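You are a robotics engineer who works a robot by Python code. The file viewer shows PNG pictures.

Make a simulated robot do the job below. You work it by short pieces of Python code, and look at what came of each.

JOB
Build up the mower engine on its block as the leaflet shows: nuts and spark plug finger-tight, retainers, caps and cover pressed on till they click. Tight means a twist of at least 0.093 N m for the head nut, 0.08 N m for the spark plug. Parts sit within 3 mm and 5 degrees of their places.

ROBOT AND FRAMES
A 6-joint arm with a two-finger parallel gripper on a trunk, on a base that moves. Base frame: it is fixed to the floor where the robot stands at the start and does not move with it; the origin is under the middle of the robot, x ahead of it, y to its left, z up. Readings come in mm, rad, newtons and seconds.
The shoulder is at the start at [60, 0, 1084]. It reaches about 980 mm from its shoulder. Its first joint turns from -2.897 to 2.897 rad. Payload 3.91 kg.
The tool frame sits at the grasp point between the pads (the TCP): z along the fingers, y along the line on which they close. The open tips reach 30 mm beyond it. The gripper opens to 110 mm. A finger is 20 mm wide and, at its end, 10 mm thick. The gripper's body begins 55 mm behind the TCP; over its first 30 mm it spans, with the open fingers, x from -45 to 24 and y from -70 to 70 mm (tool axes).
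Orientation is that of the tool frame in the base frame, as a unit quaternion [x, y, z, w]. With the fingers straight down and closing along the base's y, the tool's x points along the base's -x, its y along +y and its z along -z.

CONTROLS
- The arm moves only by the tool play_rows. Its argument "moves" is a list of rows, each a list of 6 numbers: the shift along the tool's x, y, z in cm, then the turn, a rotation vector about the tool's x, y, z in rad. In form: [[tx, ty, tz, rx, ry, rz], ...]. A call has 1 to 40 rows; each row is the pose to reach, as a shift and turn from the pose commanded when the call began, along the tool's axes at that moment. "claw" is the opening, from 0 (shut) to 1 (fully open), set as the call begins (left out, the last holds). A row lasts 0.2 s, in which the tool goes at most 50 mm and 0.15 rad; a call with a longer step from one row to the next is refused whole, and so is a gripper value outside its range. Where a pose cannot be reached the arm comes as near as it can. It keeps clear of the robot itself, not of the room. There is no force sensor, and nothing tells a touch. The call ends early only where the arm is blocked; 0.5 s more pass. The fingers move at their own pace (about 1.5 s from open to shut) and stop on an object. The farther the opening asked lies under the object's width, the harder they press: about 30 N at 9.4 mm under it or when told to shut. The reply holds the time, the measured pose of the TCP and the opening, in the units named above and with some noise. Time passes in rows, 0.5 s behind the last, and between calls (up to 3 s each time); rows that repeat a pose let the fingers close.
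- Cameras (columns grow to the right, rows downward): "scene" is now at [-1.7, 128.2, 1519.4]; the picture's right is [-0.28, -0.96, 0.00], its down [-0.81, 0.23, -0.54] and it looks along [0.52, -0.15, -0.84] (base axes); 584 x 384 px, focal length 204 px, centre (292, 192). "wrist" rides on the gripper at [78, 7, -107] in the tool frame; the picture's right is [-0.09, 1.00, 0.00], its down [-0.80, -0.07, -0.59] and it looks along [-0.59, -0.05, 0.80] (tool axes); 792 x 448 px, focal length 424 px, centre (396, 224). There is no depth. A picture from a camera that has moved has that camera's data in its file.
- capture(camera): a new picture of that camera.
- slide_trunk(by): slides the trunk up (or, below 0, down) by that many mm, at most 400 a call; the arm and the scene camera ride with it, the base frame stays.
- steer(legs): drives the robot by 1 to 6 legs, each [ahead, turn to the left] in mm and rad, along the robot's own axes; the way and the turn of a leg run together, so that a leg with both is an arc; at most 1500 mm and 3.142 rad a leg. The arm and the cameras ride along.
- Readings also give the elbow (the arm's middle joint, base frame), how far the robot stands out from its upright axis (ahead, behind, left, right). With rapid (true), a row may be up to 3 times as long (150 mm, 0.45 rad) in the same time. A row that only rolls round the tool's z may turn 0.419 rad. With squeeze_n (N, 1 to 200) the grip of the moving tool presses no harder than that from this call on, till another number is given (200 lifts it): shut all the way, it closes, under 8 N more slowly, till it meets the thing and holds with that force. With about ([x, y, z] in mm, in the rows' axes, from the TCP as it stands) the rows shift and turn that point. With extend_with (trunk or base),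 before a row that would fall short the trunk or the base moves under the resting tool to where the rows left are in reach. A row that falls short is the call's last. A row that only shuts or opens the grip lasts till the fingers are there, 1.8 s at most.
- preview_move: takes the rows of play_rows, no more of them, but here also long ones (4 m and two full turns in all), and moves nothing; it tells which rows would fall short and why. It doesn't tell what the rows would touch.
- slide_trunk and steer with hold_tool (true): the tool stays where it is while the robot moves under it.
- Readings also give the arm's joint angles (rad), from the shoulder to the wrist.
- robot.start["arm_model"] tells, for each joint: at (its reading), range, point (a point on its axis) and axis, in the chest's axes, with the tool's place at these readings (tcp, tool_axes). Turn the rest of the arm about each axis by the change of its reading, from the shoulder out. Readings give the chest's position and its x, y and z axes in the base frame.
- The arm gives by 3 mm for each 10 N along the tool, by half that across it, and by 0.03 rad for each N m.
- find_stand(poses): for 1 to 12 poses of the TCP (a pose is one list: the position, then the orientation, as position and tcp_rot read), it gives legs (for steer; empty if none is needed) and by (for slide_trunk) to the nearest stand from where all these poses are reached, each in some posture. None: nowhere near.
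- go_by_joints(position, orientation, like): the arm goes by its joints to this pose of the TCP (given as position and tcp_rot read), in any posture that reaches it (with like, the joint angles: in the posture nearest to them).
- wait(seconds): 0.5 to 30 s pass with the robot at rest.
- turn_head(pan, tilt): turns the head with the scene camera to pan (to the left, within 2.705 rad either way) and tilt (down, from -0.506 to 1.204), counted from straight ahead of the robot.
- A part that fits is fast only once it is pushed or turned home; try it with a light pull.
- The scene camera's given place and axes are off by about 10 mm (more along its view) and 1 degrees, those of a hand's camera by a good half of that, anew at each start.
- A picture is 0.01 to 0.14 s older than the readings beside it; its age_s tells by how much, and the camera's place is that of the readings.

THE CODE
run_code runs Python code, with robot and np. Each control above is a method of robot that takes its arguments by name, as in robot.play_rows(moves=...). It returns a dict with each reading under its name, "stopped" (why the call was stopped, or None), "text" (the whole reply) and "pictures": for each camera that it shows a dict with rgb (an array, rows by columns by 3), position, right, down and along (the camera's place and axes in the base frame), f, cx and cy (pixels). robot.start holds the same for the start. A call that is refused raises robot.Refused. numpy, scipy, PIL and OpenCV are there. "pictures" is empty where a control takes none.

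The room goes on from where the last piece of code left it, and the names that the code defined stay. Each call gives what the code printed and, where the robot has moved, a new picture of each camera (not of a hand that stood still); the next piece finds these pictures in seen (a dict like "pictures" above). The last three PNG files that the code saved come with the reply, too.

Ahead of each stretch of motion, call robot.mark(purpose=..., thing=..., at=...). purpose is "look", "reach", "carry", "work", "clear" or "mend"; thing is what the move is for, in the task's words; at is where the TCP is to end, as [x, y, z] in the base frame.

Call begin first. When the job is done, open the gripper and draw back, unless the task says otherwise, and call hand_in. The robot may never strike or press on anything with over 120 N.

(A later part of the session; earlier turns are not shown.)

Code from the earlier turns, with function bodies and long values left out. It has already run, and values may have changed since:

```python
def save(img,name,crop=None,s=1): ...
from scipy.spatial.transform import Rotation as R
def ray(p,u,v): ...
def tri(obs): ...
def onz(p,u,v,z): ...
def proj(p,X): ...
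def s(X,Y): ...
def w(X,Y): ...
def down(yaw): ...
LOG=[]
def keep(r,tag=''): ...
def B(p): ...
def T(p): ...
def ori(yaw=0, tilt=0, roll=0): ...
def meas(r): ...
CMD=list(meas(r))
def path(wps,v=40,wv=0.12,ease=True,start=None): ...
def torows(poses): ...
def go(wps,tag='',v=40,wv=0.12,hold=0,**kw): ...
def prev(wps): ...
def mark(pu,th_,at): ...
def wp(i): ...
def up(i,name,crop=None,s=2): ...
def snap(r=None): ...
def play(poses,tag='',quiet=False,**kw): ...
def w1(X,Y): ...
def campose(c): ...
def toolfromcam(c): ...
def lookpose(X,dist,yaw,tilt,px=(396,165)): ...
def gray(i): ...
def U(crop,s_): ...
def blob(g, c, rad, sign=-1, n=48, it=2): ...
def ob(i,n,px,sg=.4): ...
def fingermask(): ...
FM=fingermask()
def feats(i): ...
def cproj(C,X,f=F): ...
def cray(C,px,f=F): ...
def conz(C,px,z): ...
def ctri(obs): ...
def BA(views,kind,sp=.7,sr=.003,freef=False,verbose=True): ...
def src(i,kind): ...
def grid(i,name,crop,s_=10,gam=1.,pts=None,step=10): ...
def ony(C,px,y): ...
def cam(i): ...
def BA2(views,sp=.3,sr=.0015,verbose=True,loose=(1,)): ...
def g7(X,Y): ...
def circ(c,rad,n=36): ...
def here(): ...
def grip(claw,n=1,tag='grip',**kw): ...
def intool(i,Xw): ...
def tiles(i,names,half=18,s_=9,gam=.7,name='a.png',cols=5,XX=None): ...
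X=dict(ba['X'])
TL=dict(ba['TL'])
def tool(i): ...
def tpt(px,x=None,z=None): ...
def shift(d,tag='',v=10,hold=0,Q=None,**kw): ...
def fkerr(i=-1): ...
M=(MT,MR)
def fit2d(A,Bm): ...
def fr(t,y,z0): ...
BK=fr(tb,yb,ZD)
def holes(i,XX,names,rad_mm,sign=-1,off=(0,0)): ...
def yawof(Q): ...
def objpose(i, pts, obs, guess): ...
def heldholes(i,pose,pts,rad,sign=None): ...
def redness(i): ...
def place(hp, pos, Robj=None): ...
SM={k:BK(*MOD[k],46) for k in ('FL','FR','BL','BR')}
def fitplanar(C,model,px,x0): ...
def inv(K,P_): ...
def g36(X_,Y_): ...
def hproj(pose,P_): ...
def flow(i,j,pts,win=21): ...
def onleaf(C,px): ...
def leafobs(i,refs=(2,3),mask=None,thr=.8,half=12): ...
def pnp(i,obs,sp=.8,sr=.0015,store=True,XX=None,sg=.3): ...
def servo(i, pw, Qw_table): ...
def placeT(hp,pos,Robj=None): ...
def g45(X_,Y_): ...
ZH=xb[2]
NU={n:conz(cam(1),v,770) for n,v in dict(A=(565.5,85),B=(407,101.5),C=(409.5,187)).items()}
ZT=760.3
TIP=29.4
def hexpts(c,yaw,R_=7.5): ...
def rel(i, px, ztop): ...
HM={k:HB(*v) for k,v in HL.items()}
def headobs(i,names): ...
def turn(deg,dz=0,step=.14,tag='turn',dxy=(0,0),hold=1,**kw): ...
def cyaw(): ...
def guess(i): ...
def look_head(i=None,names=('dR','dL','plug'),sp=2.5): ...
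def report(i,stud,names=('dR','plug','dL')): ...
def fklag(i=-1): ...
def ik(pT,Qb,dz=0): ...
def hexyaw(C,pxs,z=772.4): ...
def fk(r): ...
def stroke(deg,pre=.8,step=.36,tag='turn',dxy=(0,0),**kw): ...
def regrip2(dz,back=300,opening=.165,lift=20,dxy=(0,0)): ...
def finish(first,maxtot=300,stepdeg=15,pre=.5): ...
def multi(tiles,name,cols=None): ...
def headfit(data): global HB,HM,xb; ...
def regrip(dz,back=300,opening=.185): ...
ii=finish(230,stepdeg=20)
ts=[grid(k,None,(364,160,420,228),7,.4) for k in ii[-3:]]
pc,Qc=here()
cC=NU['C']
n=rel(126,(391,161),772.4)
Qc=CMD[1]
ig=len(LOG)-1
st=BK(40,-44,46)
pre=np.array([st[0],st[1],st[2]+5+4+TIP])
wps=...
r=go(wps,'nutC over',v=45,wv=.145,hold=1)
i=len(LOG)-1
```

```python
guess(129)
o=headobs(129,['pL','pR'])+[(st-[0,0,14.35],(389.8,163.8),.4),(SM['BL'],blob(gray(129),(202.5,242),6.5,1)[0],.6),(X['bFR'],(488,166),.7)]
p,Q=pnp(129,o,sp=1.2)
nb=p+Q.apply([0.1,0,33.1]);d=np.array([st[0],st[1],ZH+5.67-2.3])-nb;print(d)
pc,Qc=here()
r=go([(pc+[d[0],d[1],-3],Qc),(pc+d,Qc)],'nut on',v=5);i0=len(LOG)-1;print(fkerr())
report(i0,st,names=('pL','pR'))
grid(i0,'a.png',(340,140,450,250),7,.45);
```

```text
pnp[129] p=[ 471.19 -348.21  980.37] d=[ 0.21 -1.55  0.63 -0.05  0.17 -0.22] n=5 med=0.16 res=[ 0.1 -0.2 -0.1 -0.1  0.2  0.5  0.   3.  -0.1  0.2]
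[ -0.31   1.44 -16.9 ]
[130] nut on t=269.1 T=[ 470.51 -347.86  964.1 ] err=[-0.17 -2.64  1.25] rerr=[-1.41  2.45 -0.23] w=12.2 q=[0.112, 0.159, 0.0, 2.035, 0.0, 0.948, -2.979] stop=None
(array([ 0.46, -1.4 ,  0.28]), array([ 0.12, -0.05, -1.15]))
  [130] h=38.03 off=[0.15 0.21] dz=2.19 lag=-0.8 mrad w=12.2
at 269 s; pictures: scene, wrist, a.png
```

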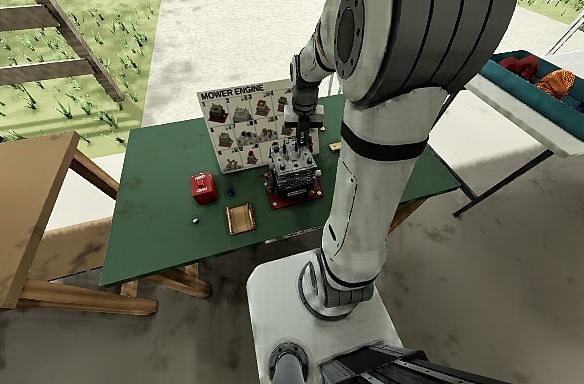

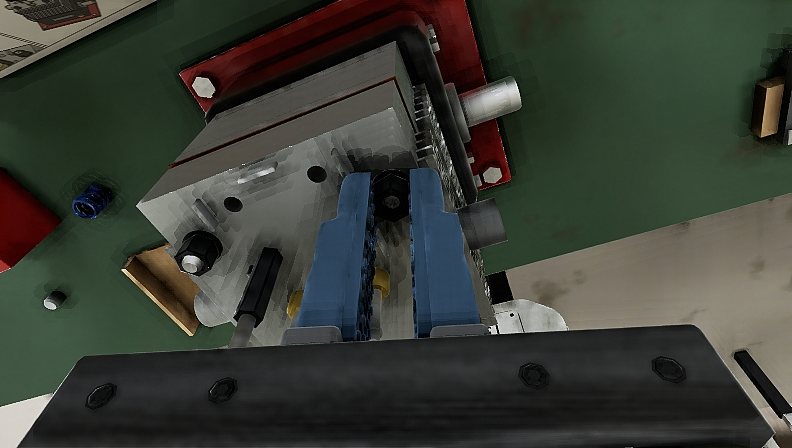

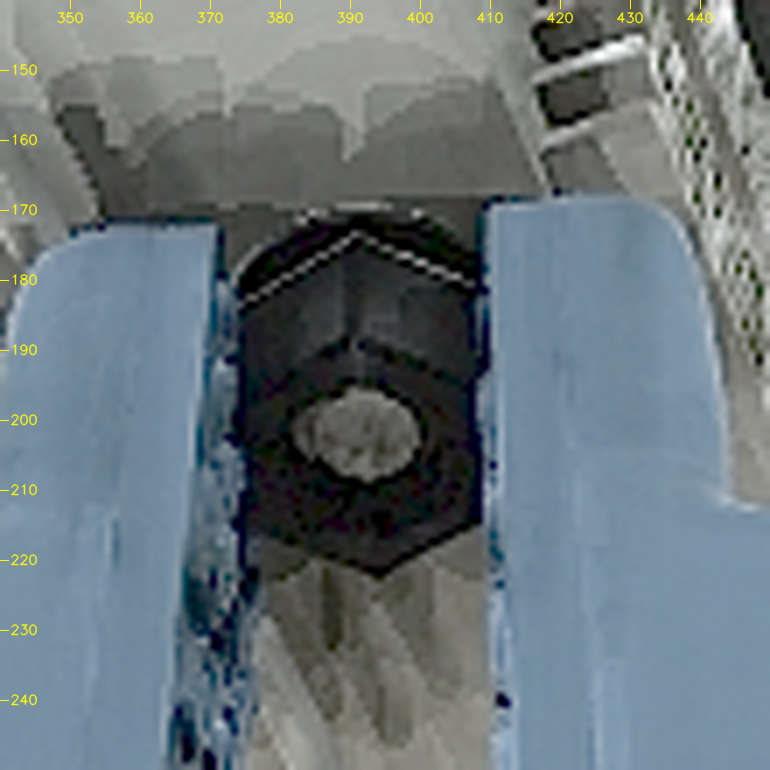

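```python
mark('work','head nut',(st[0],st[1],ZH+37))
r=stroke(341,pre=.6,step=.33,squeeze_n=20,quiet=True);i=len(LOG)-1;ii=[i]
h,lag,w_=report(i,st,names=('pL','pR'))
if h<37.6:
  for k in range(3):
    r=regrip2(ZH+37.0-here()[0][2]);w0=r['width']
    if w0>12.9: print('bad grip',w0);ii.append(len(LOG)-1);break
    r=stroke(300,step=.36,quiet=True);i=len(LOG)-1;ii.append(i)
    h,lag,w_=report(i,st,names=('pL','pR'))
    if w_>w0+.4: break
multi([grid(k,None,(364,160,420,228),8,.4) for k in ii],'a.png',4)
```

```text
[131] h=36.59 off=[0.11 0.33] dz=1.35 lag=-0.7 mrad w=12.4
  [135] h=36.03 off=[0.05 0.17] dz=-0.17 lag=0.4 mrad w=12.5
  [139] h=36.14 off=[0.29 0.18] dz=-0.06 lag=0.5 mrad w=12.7
  [143] h=36.05 off=[-0.69  0.22] dz=-0.15 lag=-1.2 mrad w=12.5
at 302 s; pictures: scene, wrist, a.png
```

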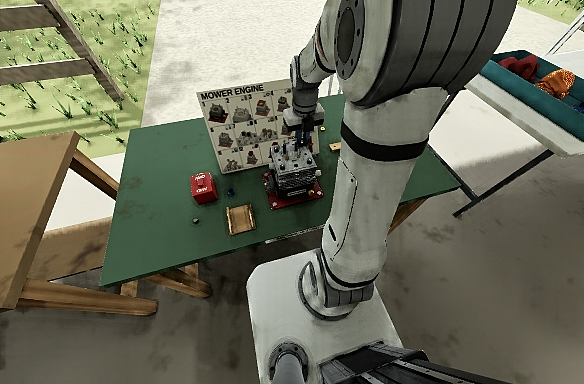

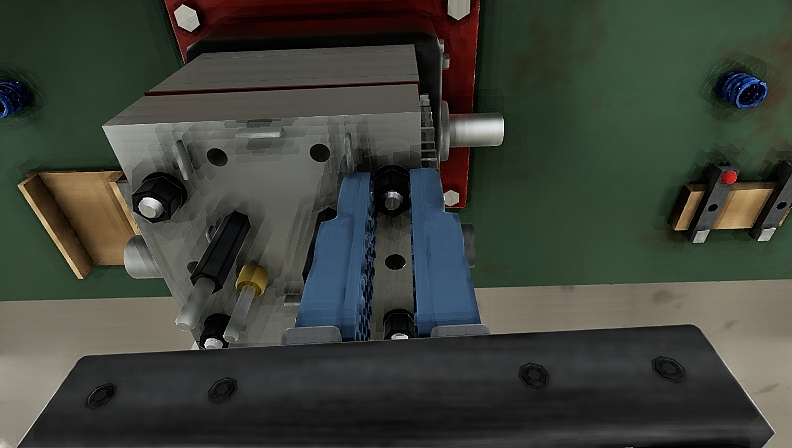

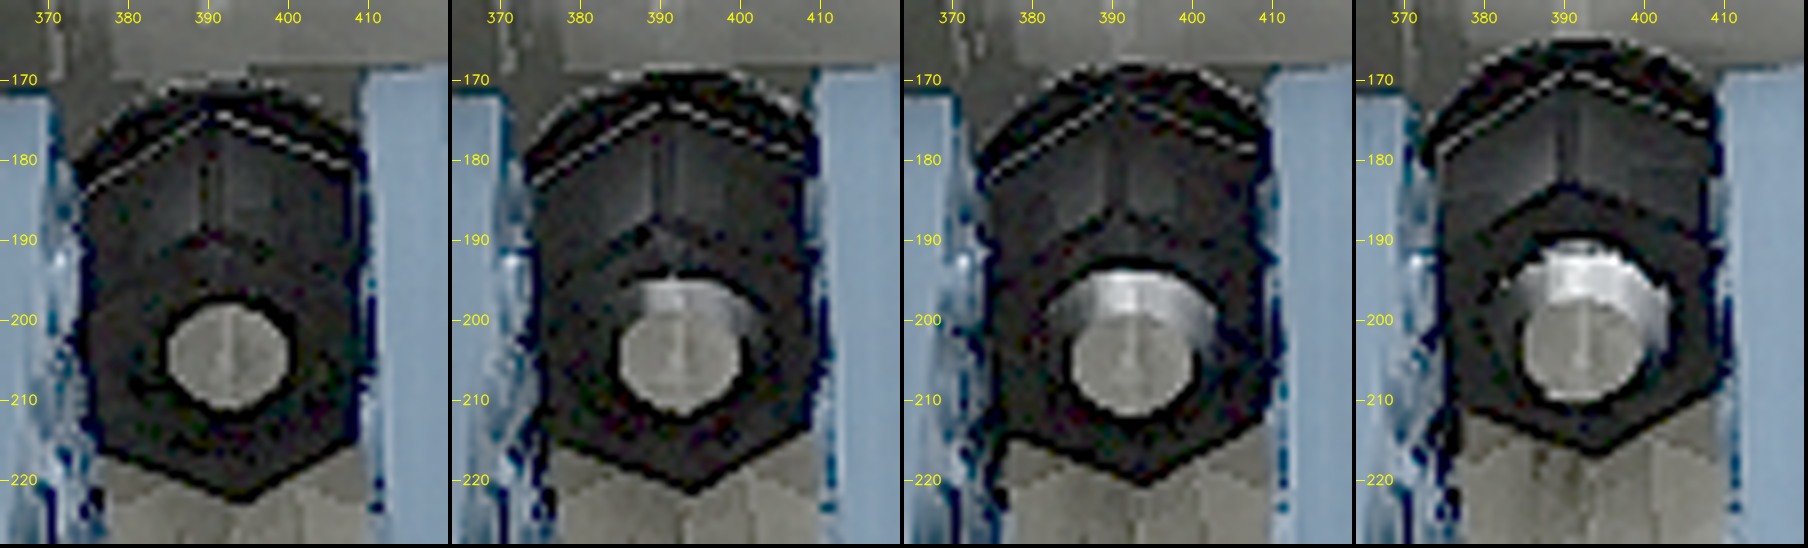

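```python
r=regrip2(ZH+36.6-here()[0][2]);print(r['width'])
ii=finish(229,stepdeg=20)
ts=[grid(k,None,(364,160,420,228),7,.4) for k in ii[-2:]]
multi(ts,'a.png')
pt=X['plugtop'];print(pt)
def axpts(c,zs): return np.array([[c[0],c[1],z] for z in zs])
grid(7,'b.png',(75,95,175,190),12,.7,pts=[cproj(cam(7),axpts(pt,np.arange(775,840,5)))]);
C=cam(7)
for z in (779,781,790,792,794):
    v=conz(C,np.array([(116,135.5),(128,130.5),(144.5,140.5),(147,154),(133,159)]),z)-[pt[0],pt[1],z];print(z,np.hypot(v[:,0],v[:,1]),np.degrees(np.arctan2(v[:,1],v[:,0])))
```

```text
12.6
  tot 229 lag -1.7 w 13.4 w0 12.6
[ 571.64 -706.93  834.84]
779 [18.97 10.25  5.83 15.23 23.18] [-73.98 -87.48 -13.67  -5.35 -28.05]
781 [17.47  9.08  4.52 13.93 21.51] [-76.47 -94.16  -3.4   -1.28 -26.86]
790 [11.43  6.78  4.77  9.61 14.15] [ -95.45 -146.49   98.17   29.15  -18.01]
792 [10.37  7.23  6.11  9.21 12.59] [-102.44 -159.25  107.43   38.95  -14.67]
794 [ 9.5   7.99  7.55  9.1  11.09] [-110.85 -170.06  113.26   49.31  -10.4 ]
at 311 s; pictures: scene, wrist, a.png, b.png
```

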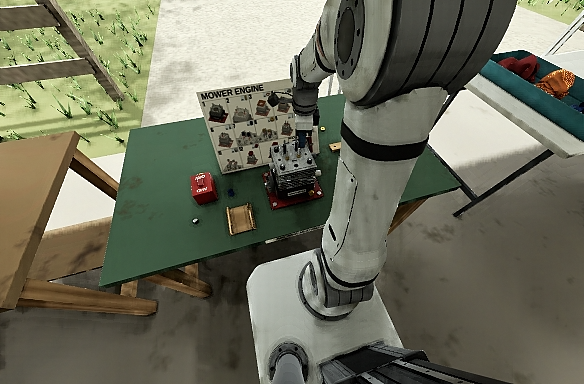

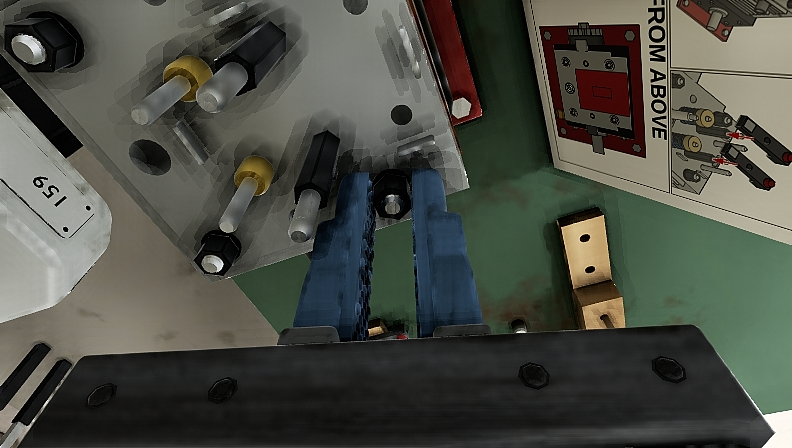

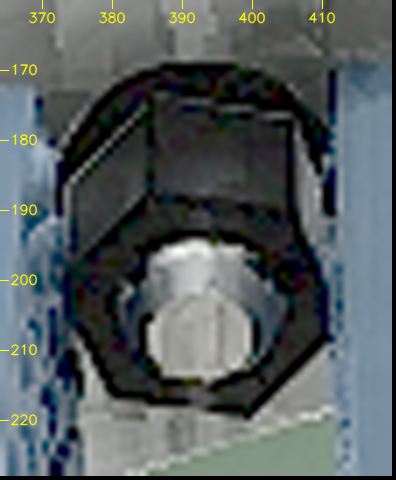

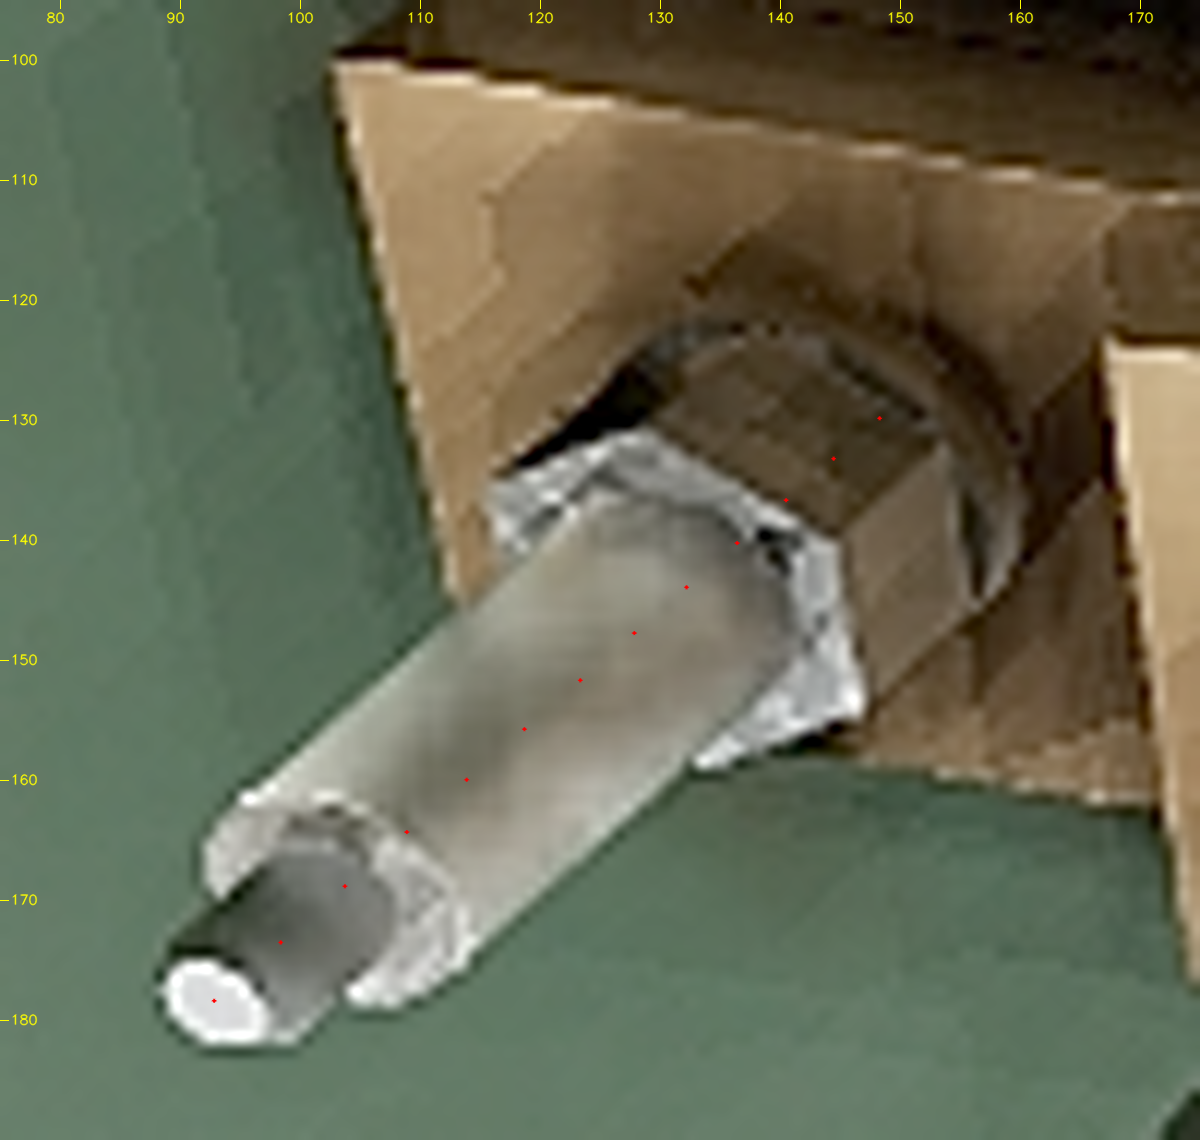

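```python
pc,Qc=here()
mark('clear','head nut',pc+[0,0,70])
r=grip(.165,quiet=True)
mark('reach','spark plug',(pt[0],pt[1],829))
r=go([(pc+[0,0,45],Qc)],'up',v=25,quiet=True)
r=go([(pc+[8,-30,68],ori(cyaw()+6)),((545,-620,990),ori(-72)),((pt[0],pt[1],935),ori(-62)),((pt[0],pt[1],868),ori(-62))],'plug pre',v=42,wv=.145,claw=.25,hold=1,squeeze_n=200);i=len(LOG)-1;print(fkerr())
grid(i,'a.png',(345,85,445,210),9,.7,pts=[cproj(cam(i),axpts(pt,np.arange(775,840,5)))]);
```

```text
[150] plug pre t=316.0 T=[ 573.92 -709.9   867.1 ] err=[ 2.28 -2.97 -0.9 ] rerr=[ 0.37 -2.81 -3.18] w=27.8 q=[0.653, 0.831, 0.0, 1.213, 0.002, 1.098, 0.407] stop=None
(array([ 0.94,  0.05, -3.19]), array([ 1.58, -0.7 , -2.08]))
at 316 s; pictures: scene, wrist, a.png
```

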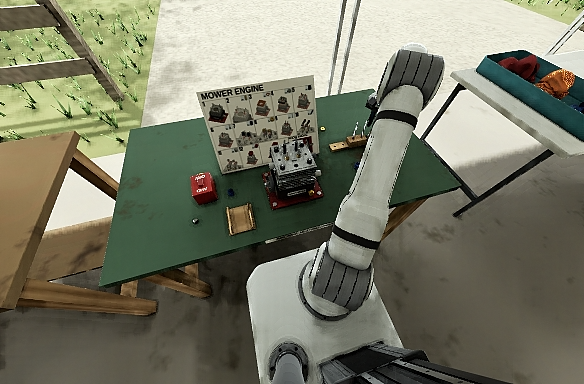

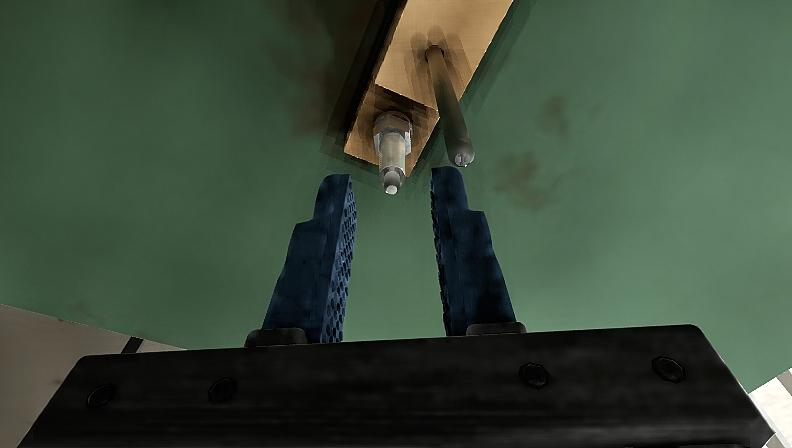

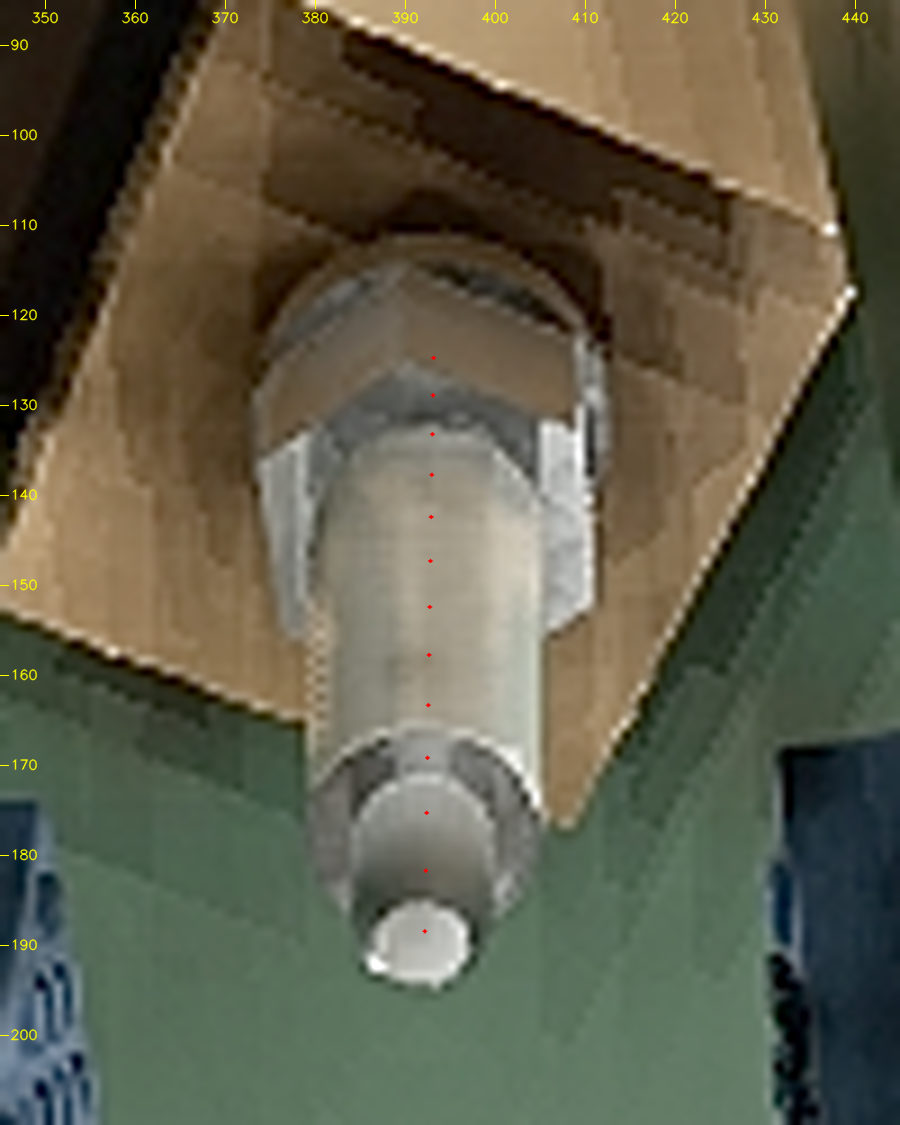

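```python
n=rel(150,(391.8,189.6),834.8);print(n,rel(150,(392.2,178),826),rel(150,(392.6,143.7),796.5),intool(150,X['rod2']),cproj(cam(150),X['rod2']))
Qc=CMD[1]
r=go([((n[0],n[1],845),Qc),((n[0],n[1],828.6),Qc)],'plug down',v=16)
r=grip(0);ig=len(LOG)-1
ph=HM['plug'];print(ph)
mark('carry','spark plug',(ph[0],ph[1],ZH+55))
r=go([((n[0],n[1],860),Qc)],'lift',v=12);il=len(LOG)-1
multi([grid(k,None,(350,140,440,260),8,.6) for k in (ig,il)],'a.png')
```

```text
[ 571.73 -707.56  834.8 ] [ 571.82 -707.55  826.  ] [ 571.48 -706.89  796.5 ] [ 36.47  20.33 -15.52] [463.75 157.65]
[151] plug down t=317.1 T=[ 573.47 -709.59  827.8 ] err=[ 1.74 -2.03 -0.8 ] rerr=[ 0.37 -2.81 -3.18] w=27.8 q=[0.656, 0.876, 0.0, 1.239, 0.002, 1.026, 0.405] stop=None
[152] grip t=318.1 T=[ 573.67 -709.64  827.9 ] err=[ 1.94 -2.08 -0.7 ] rerr=[ 0.37 -2.81 -3.18] w=10.3 q=[0.656, 0.876, 0.0, 1.239, 0.002, 1.026, 0.405] stop=None
[ 392.91 -301.61  927.  ]
[153] lift t=319.4 T=[ 572.85 -709.65  859.  ] err=[ 1.11 -2.09 -1.  ] rerr=[ 1.59 -1.22 -3.18] w=10.3 q=[0.654, 0.838, 0.0, 1.22, 0.002, 1.082, 0.405] stop=None
at 319 s; pictures: scene, wrist, a.png
```

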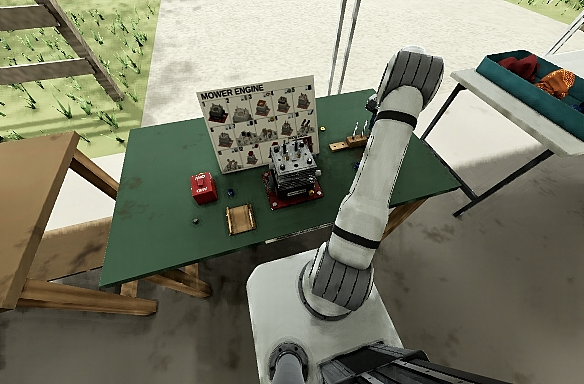

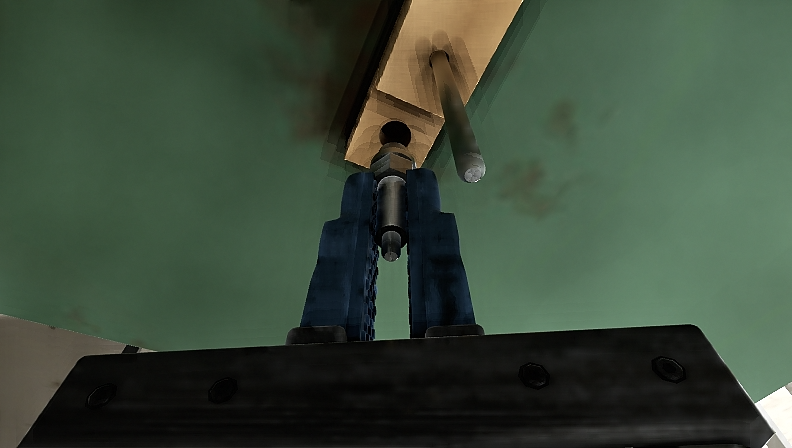

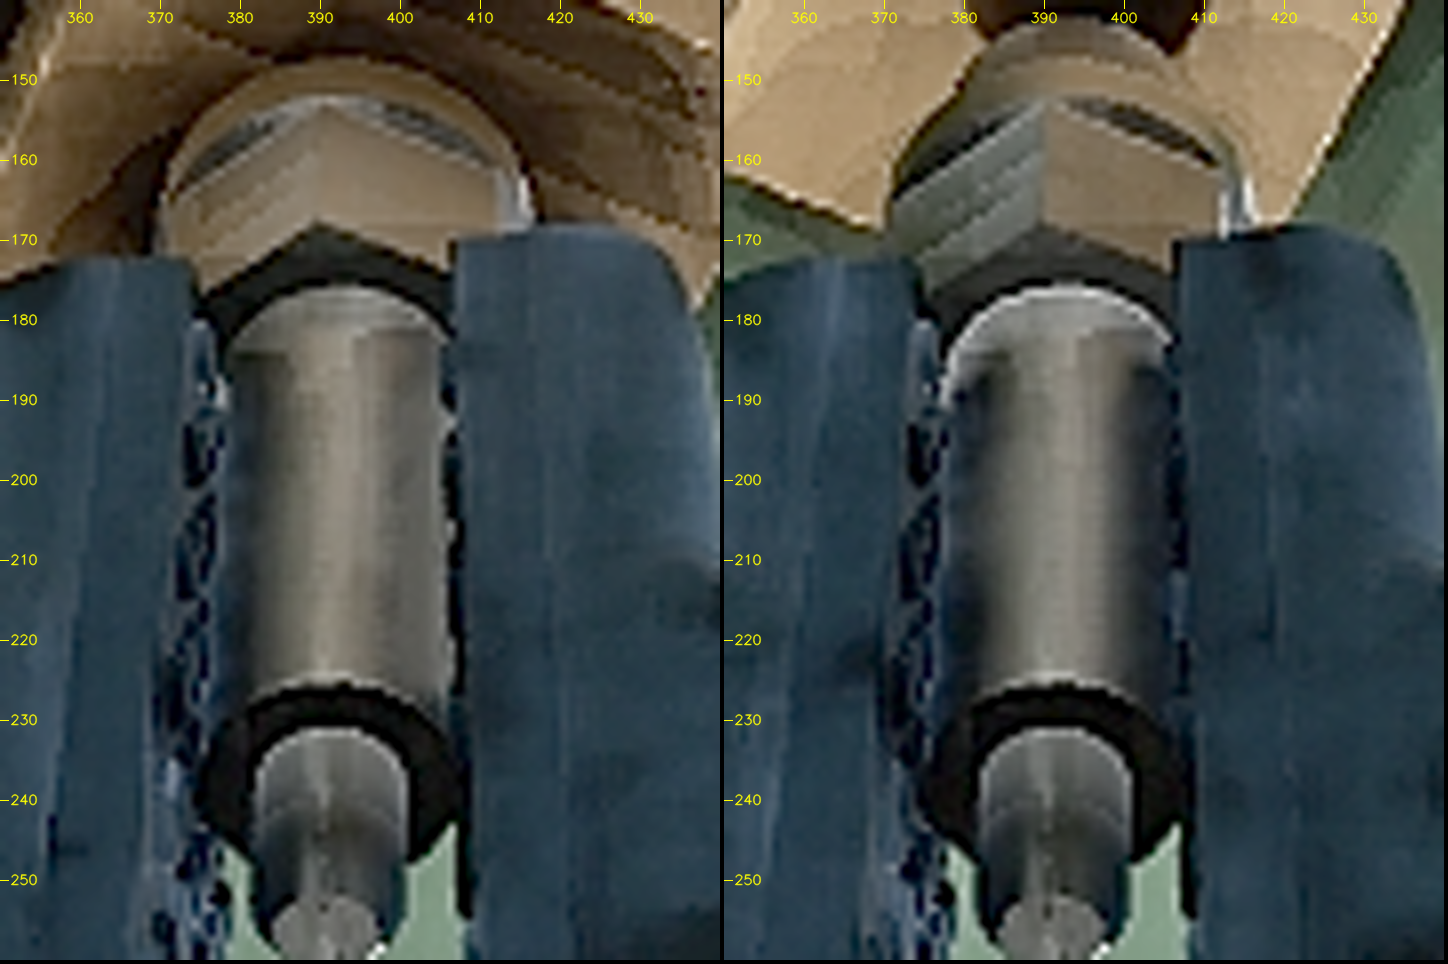

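```python
print('thread end',tpt((393,141.8),x=6.9),tpt((393,141.8),x=6.2),'flange bot',tpt((393,147.2),x=9.5),'flange top',tpt((393,152),x=9.5),'hex top',tpt((390,168),x=9.1),'cer bot',tpt((392.5,175.5),x=5.5),'cer top',tpt((392,225.5),x=5.5),'top',tpt((391,256.5),x=0))
pre=np.array([ph[0],ph[1],ZH+68])
wps=[((n[0]-45,n[1]+10,900),ori(-45)),((440,-500,1020),ori(70)),(pre+[3,-25,42],ori(160)),(pre+[0,0,25],ori(170)),(pre,ori(170))]
r=go(wps,'plug over',v=45,wv=.148,hold=1);i=len(LOG)-1;print(fkerr())
p,Q=look_head(i,names=('dL','dR','pL','pR'))
grid(i,'a.png',(340,110,450,270),7,.6,pts=[cproj(cam(i),circ(ph,7.35))]);
```

```text
thread end [ 6.9   0.66 58.81] [ 6.2   0.59 60.3 ] flange bot [ 9.5   0.97 48.37] flange top [ 9.5  1.  44.2] hex top [ 9.1  -0.04 32.35] cer bot [ 5.5   0.55 33.08] cer top [5.5  0.67 1.91] top [-0.   -0.05 -6.39]
[154] plug over t=325.9 T=[ 393.22 -302.1   994.1 ] err=[ 0.31 -0.49 -0.9 ] rerr=[ 4.32  1.16 -4.37] w=10.3 q=[0.014, -0.07, 0.0, 2.21, 0.005, 1.004, -3.005] stop=None
(array([ 0.07,  0.2 , -2.77]), array([ 4.27,  2.16, -2.01]))
pnp[154] p=[ 393.4  -301.31  995.14] d=[ 0.48  0.3   0.14 -0.16 -0.01 -0.67] n=2 med=0.05 res=[-0.  -0.1  0.   0.1]
pnp[154] p=[ 393.4  -301.32  995.15] d=[ 0.49  0.3   0.15 -0.15 -0.01 -0.63] n=2 med=0.05 res=[-0.  -0.1  0.   0.1]
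at 326 s; pictures: scene, wrist, a.png
```

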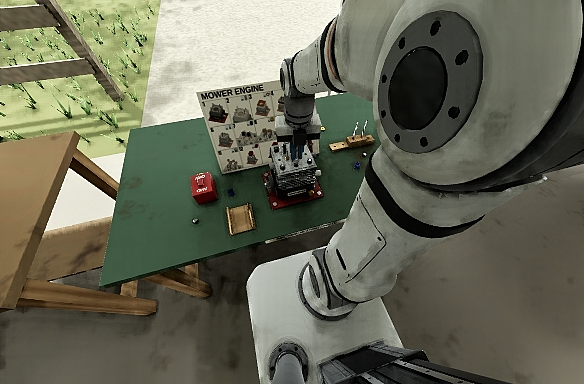

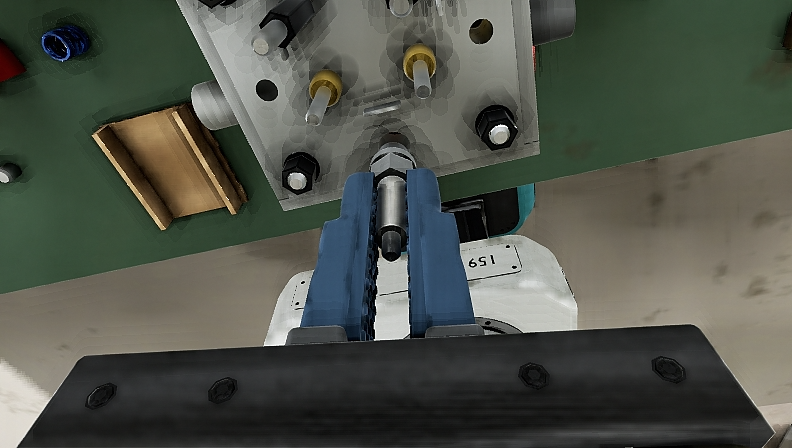

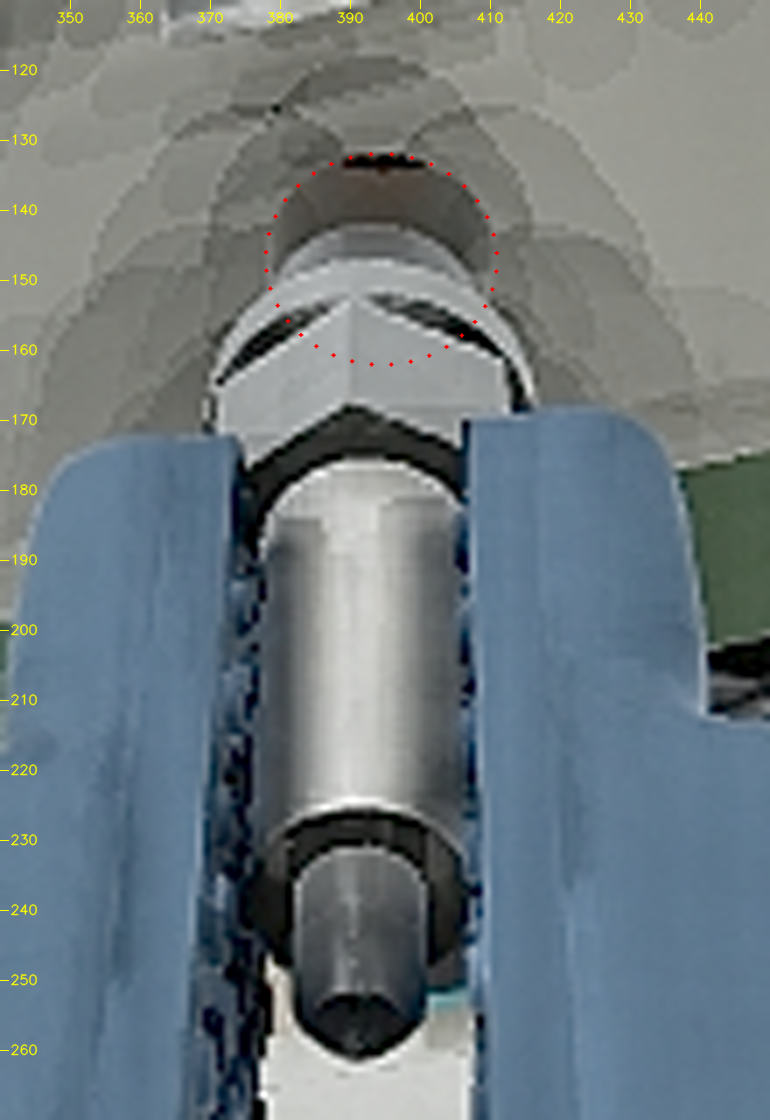

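```python
e=cproj(M,circ([0,0,46],9.5,72));print(e.min(0),e.max(0))
e=cproj(M,circ([0,0,2],5.5,72));print(e.min(0),e.max(0))
p,Q=TL[154]
nb=p+Q.apply([0,0,58]);d=ph-nb;d[2]=ZH+48.3+5.5-2.3-p[2];print(d)
pc,Qc=here()
r=go([(pc+[d[0],d[1],-4],Qc),(pc+d,Qc)],'plug in',v=4);i0=len(LOG)-1;print(fkerr())
report(i0,ph,names=('dL','dR'))
grid(i0,'a.png',(340,110,450,270),7,.6,pts=[cproj(cam(i0),circ(ph,7.35))]);
```

```text
[369.01 150.02] [416.21 191.59]
[374.19 225.42] [408.7  252.53]
[ -0.37  -0.54 -16.65]
[155] plug in t=327.3 T=[ 392.47 -302.23  980.6 ] err=[-0.08 -0.09  2.24] rerr=[ 2.36  1.56 -4.37] w=10.3 q=[0.016, -0.052, 0.0, 2.238, 0.005, 0.96, -3.005] stop=None
(array([-0.83,  0.08, -1.23]), array([ 3.83,  3.85, -4.2 ]))
  [155] h=53.07 off=[-0.25  0.04] dz=1.72 lag=-3.8 mrad w=10.3
at 327 s; pictures: scene, wrist, a.png
```

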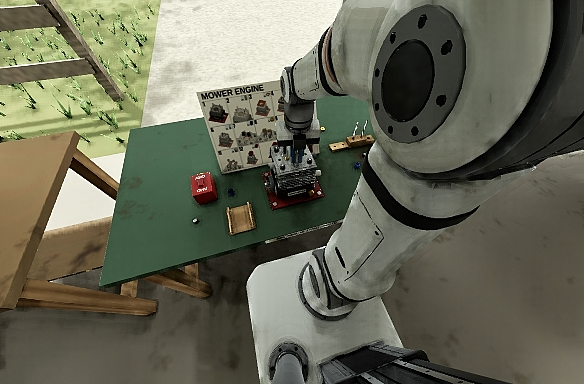

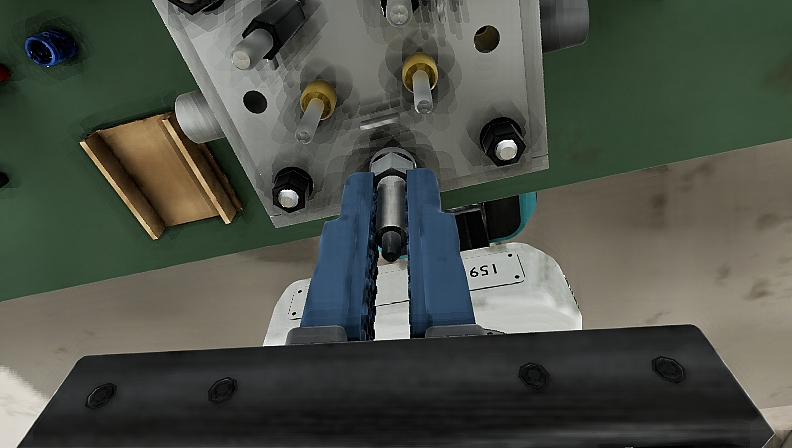

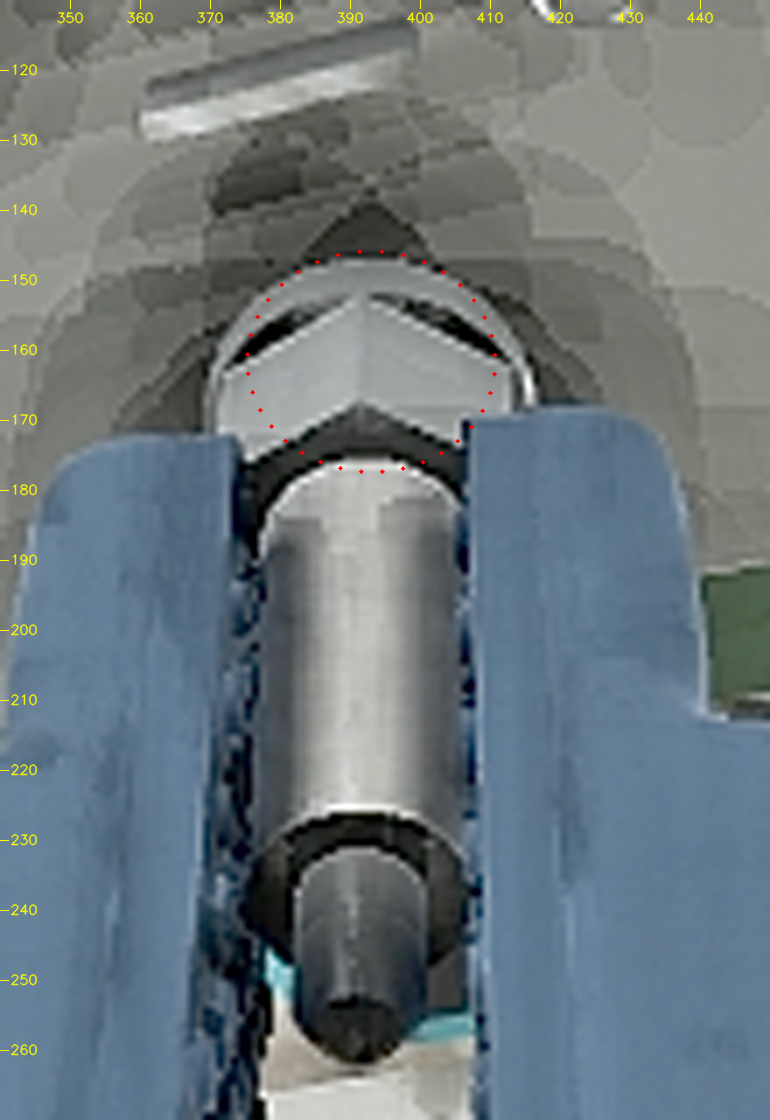

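```python
mark('work','spark plug',(ph[0],ph[1],ZH+49))
r=stroke(340,pre=1.0,step=.33,quiet=True);i=len(LOG)-1;ii=[i]
h,lag,w_=report(i,ph,names=('dL','dR'));dz0=TL[i][0][2]-here()[0][2]
def regripP(dz,back=340,opening=.15):
    pc,Qc=here()
    r=play([(B(pc+[0,0,dz]),Qc)],'open',claw=opening,quiet=True)
    if r['width']<15: r=grip(opening,quiet=True)
    turn(-back,0,step=.4,tag='back',hold=0,quiet=True)
    return grip(0,quiet=True)
if h<52.4:
    r=regripP(dz0-.1);ii.append(len(LOG)-1)
    r=stroke(340,pre=1.0,step=.36,quiet=True);i=len(LOG)-1;ii.append(i)
    h,lag,w_=report(i,ph,names=('dL','dR'))
multi([grid(k,None,(360,135,425,270),7,.6) for k in ii],'a.png',4)
```

```text
[156] h=51.99 off=[-0.21 -0.1 ] dz=1.64 lag=-2.5 mrad w=10.3
  [160] h=50.35 off=[0.33 0.04] dz=-0.54 lag=3.3 mrad w=10.0
at 340 s; pictures: scene, wrist, a.png
```

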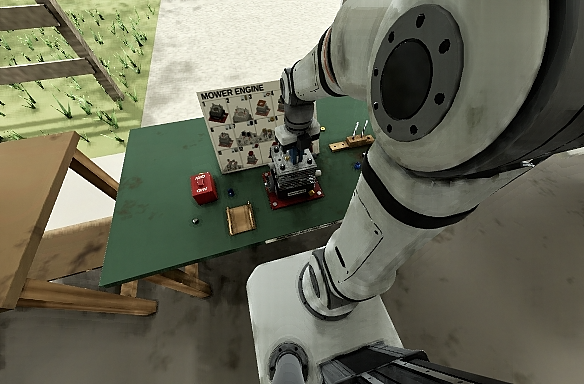

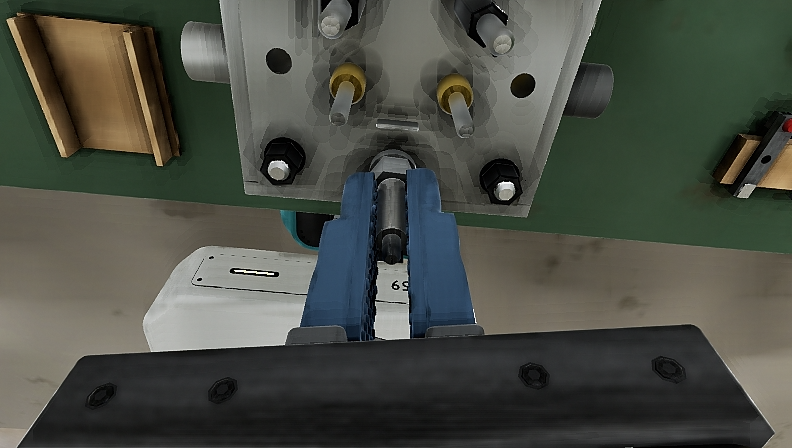

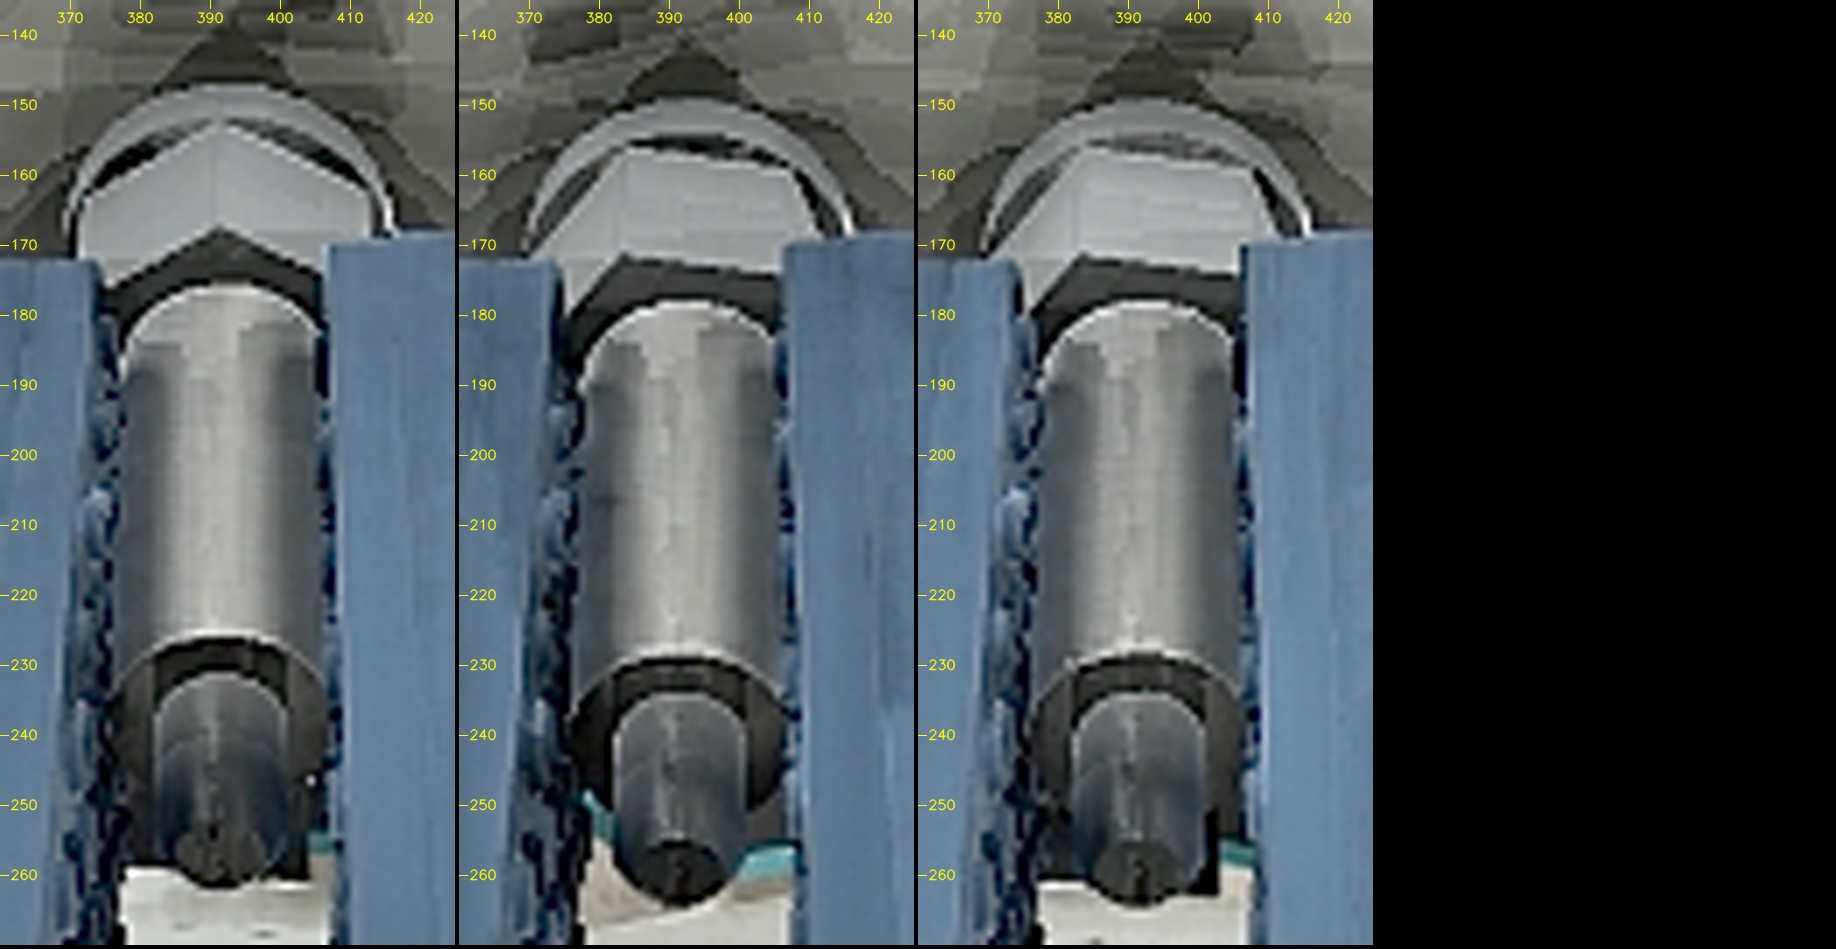

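```python
ii=[]
for k in range(2):
    r=regripP(0);ii.append(len(LOG)-1)
    r=stroke(340,pre=1.0,step=.36,quiet=True);i=len(LOG)-1;ii.append(i)
    h,lag,w_=report(i,ph,names=('dL','dR'))
    a=gray(ii[-2])[150:176,372:414];b=gray(i)[150:176,372:414];print(np.corrcoef(a.ravel(),b.ravel())[0,1])
multi([grid(k,None,(360,135,425,270),7,.6) for k in ii],'a.png',4)
```

```text
[164] h=49.82 off=[0.53 0.07] dz=-0.08 lag=-3.3 mrad w=10.1
0.9539937155834775
  [168] h=49.17 off=[0.73 0.1 ] dz=0.27 lag=-2.3 mrad w=9.9
0.9659085560955264
at 358 s; pictures: scene, wrist, a.png
```

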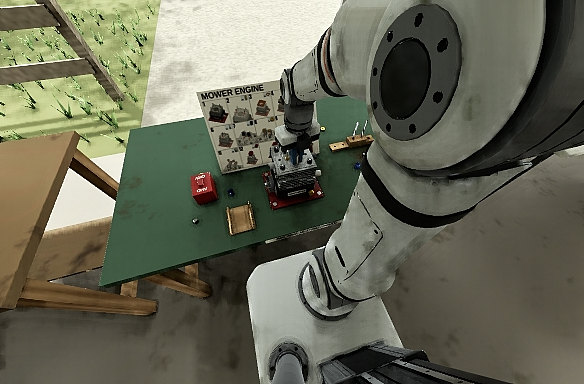

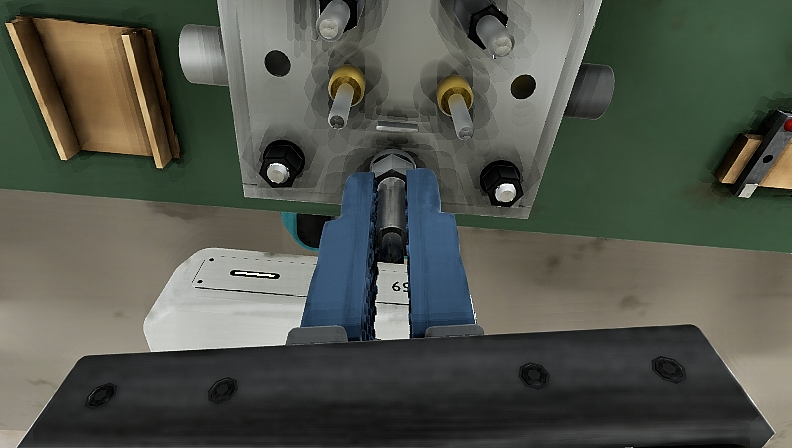

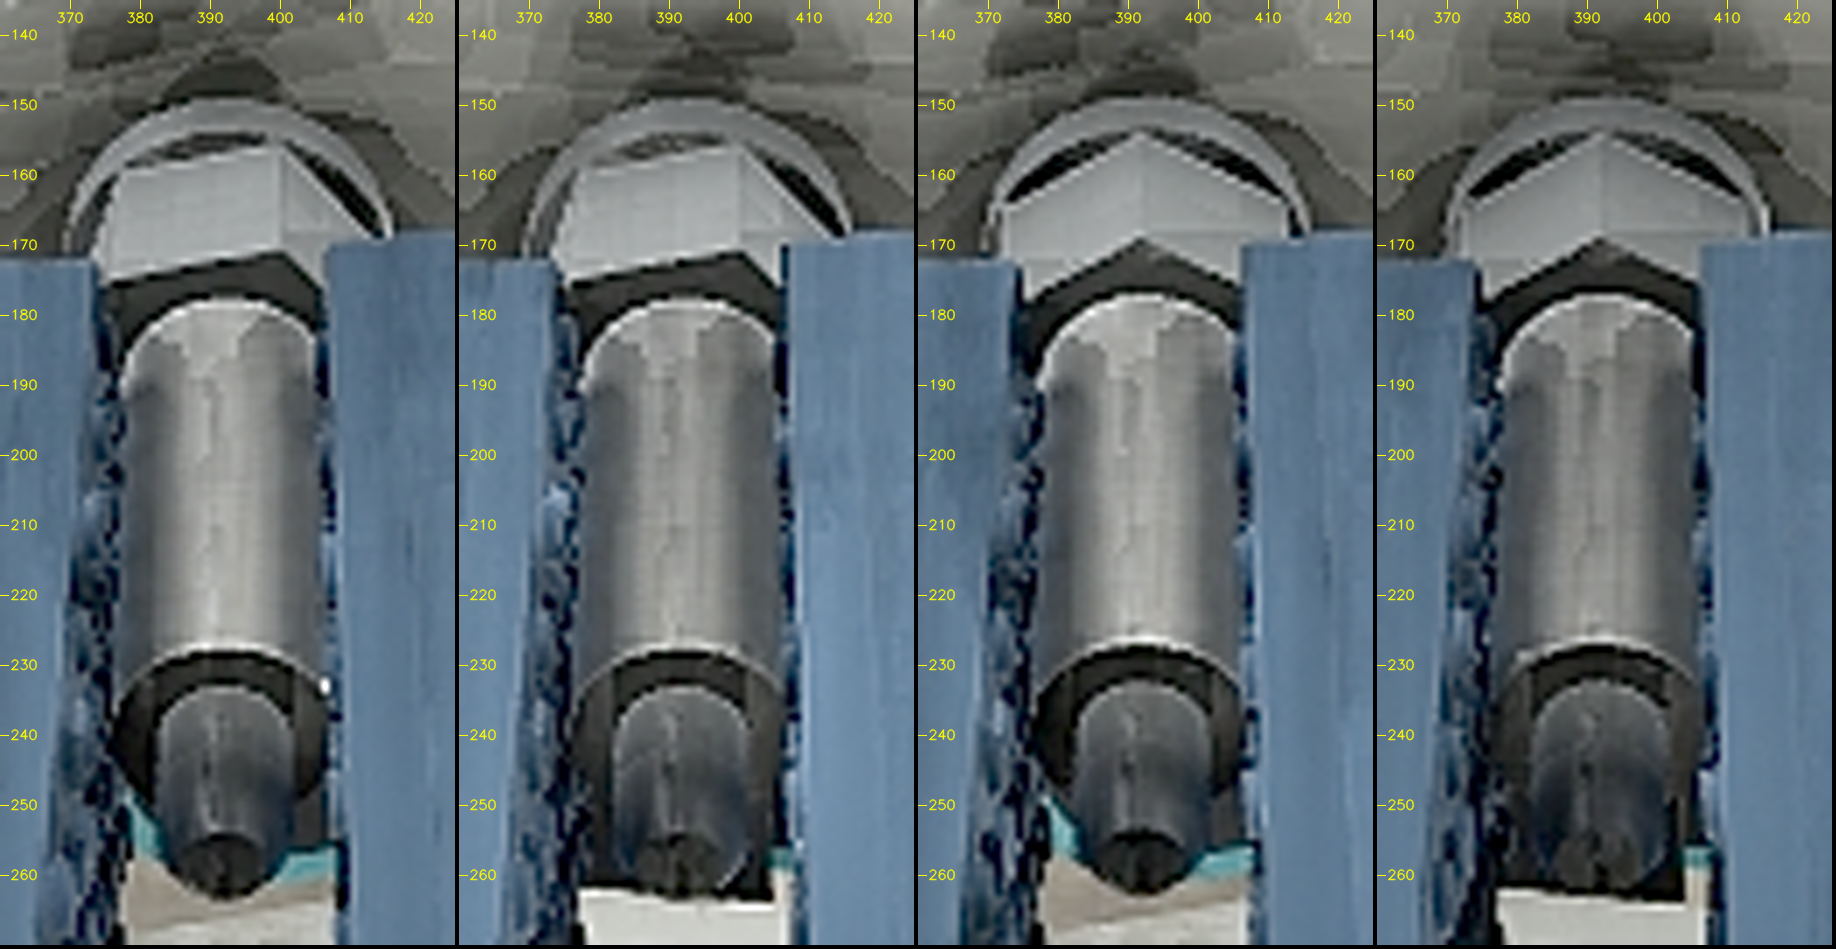

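```python
pc,Qc=here()
r=grip(.21,quiet=True)
back=np.radians(240);nn=11
ps=[(B(pc+[-.3,0,0]),Qc*R.from_rotvec([0,0,-.1]))]+[(B(pc+[-.3,0,0]),Qc*R.from_rotvec([0,0,-.1-(back-.1)*k/nn])) for k in range(1,nn+1)];Qe=ps[-1][1]
ps+=[(B(pc+[-.3,0,-5]),Qe),(B(pc+[-.3,0,-8.5]),Qe)]
play(ps,'back',quiet=True)
r=grip(0,squeeze_n=15);ig=len(LOG)-1
ii=finish(110,maxtot=240,stepdeg=20,pre=.3)
multi([grid(k,None,(355,135,430,290),6,.6) for k in [ig]+ii[-3:]],'a.png',4)
```

```text
[171] grip t=362.8 T=[ 393.99 -304.53  965.7 ] err=[ 1.75 -2.39 -1.7 ] rerr=[ 2.71 -0.8  -2.31] w=17.3 q=[0.016, -0.035, 0.0, 2.258, 0.002, 0.918, -1.262] stop=None
  tot 110 lag -0.6 w 17.4 w0 17.3
  tot 130 lag -0.9 w 17.2 w0 17.3
  tot 150 lag -1.3 w 17.3 w0 17.3
  tot 170 lag 6.9 w 17.5 w0 17.3
  tot 190 lag 2.9 w 17.6 w0 17.3
  tot 210 lag 6.4 w 17.6 w0 17.3
  tot 230 lag -0.6 w 17.6 w0 17.3
at 370 s; pictures: scene, wrist, a.png
```

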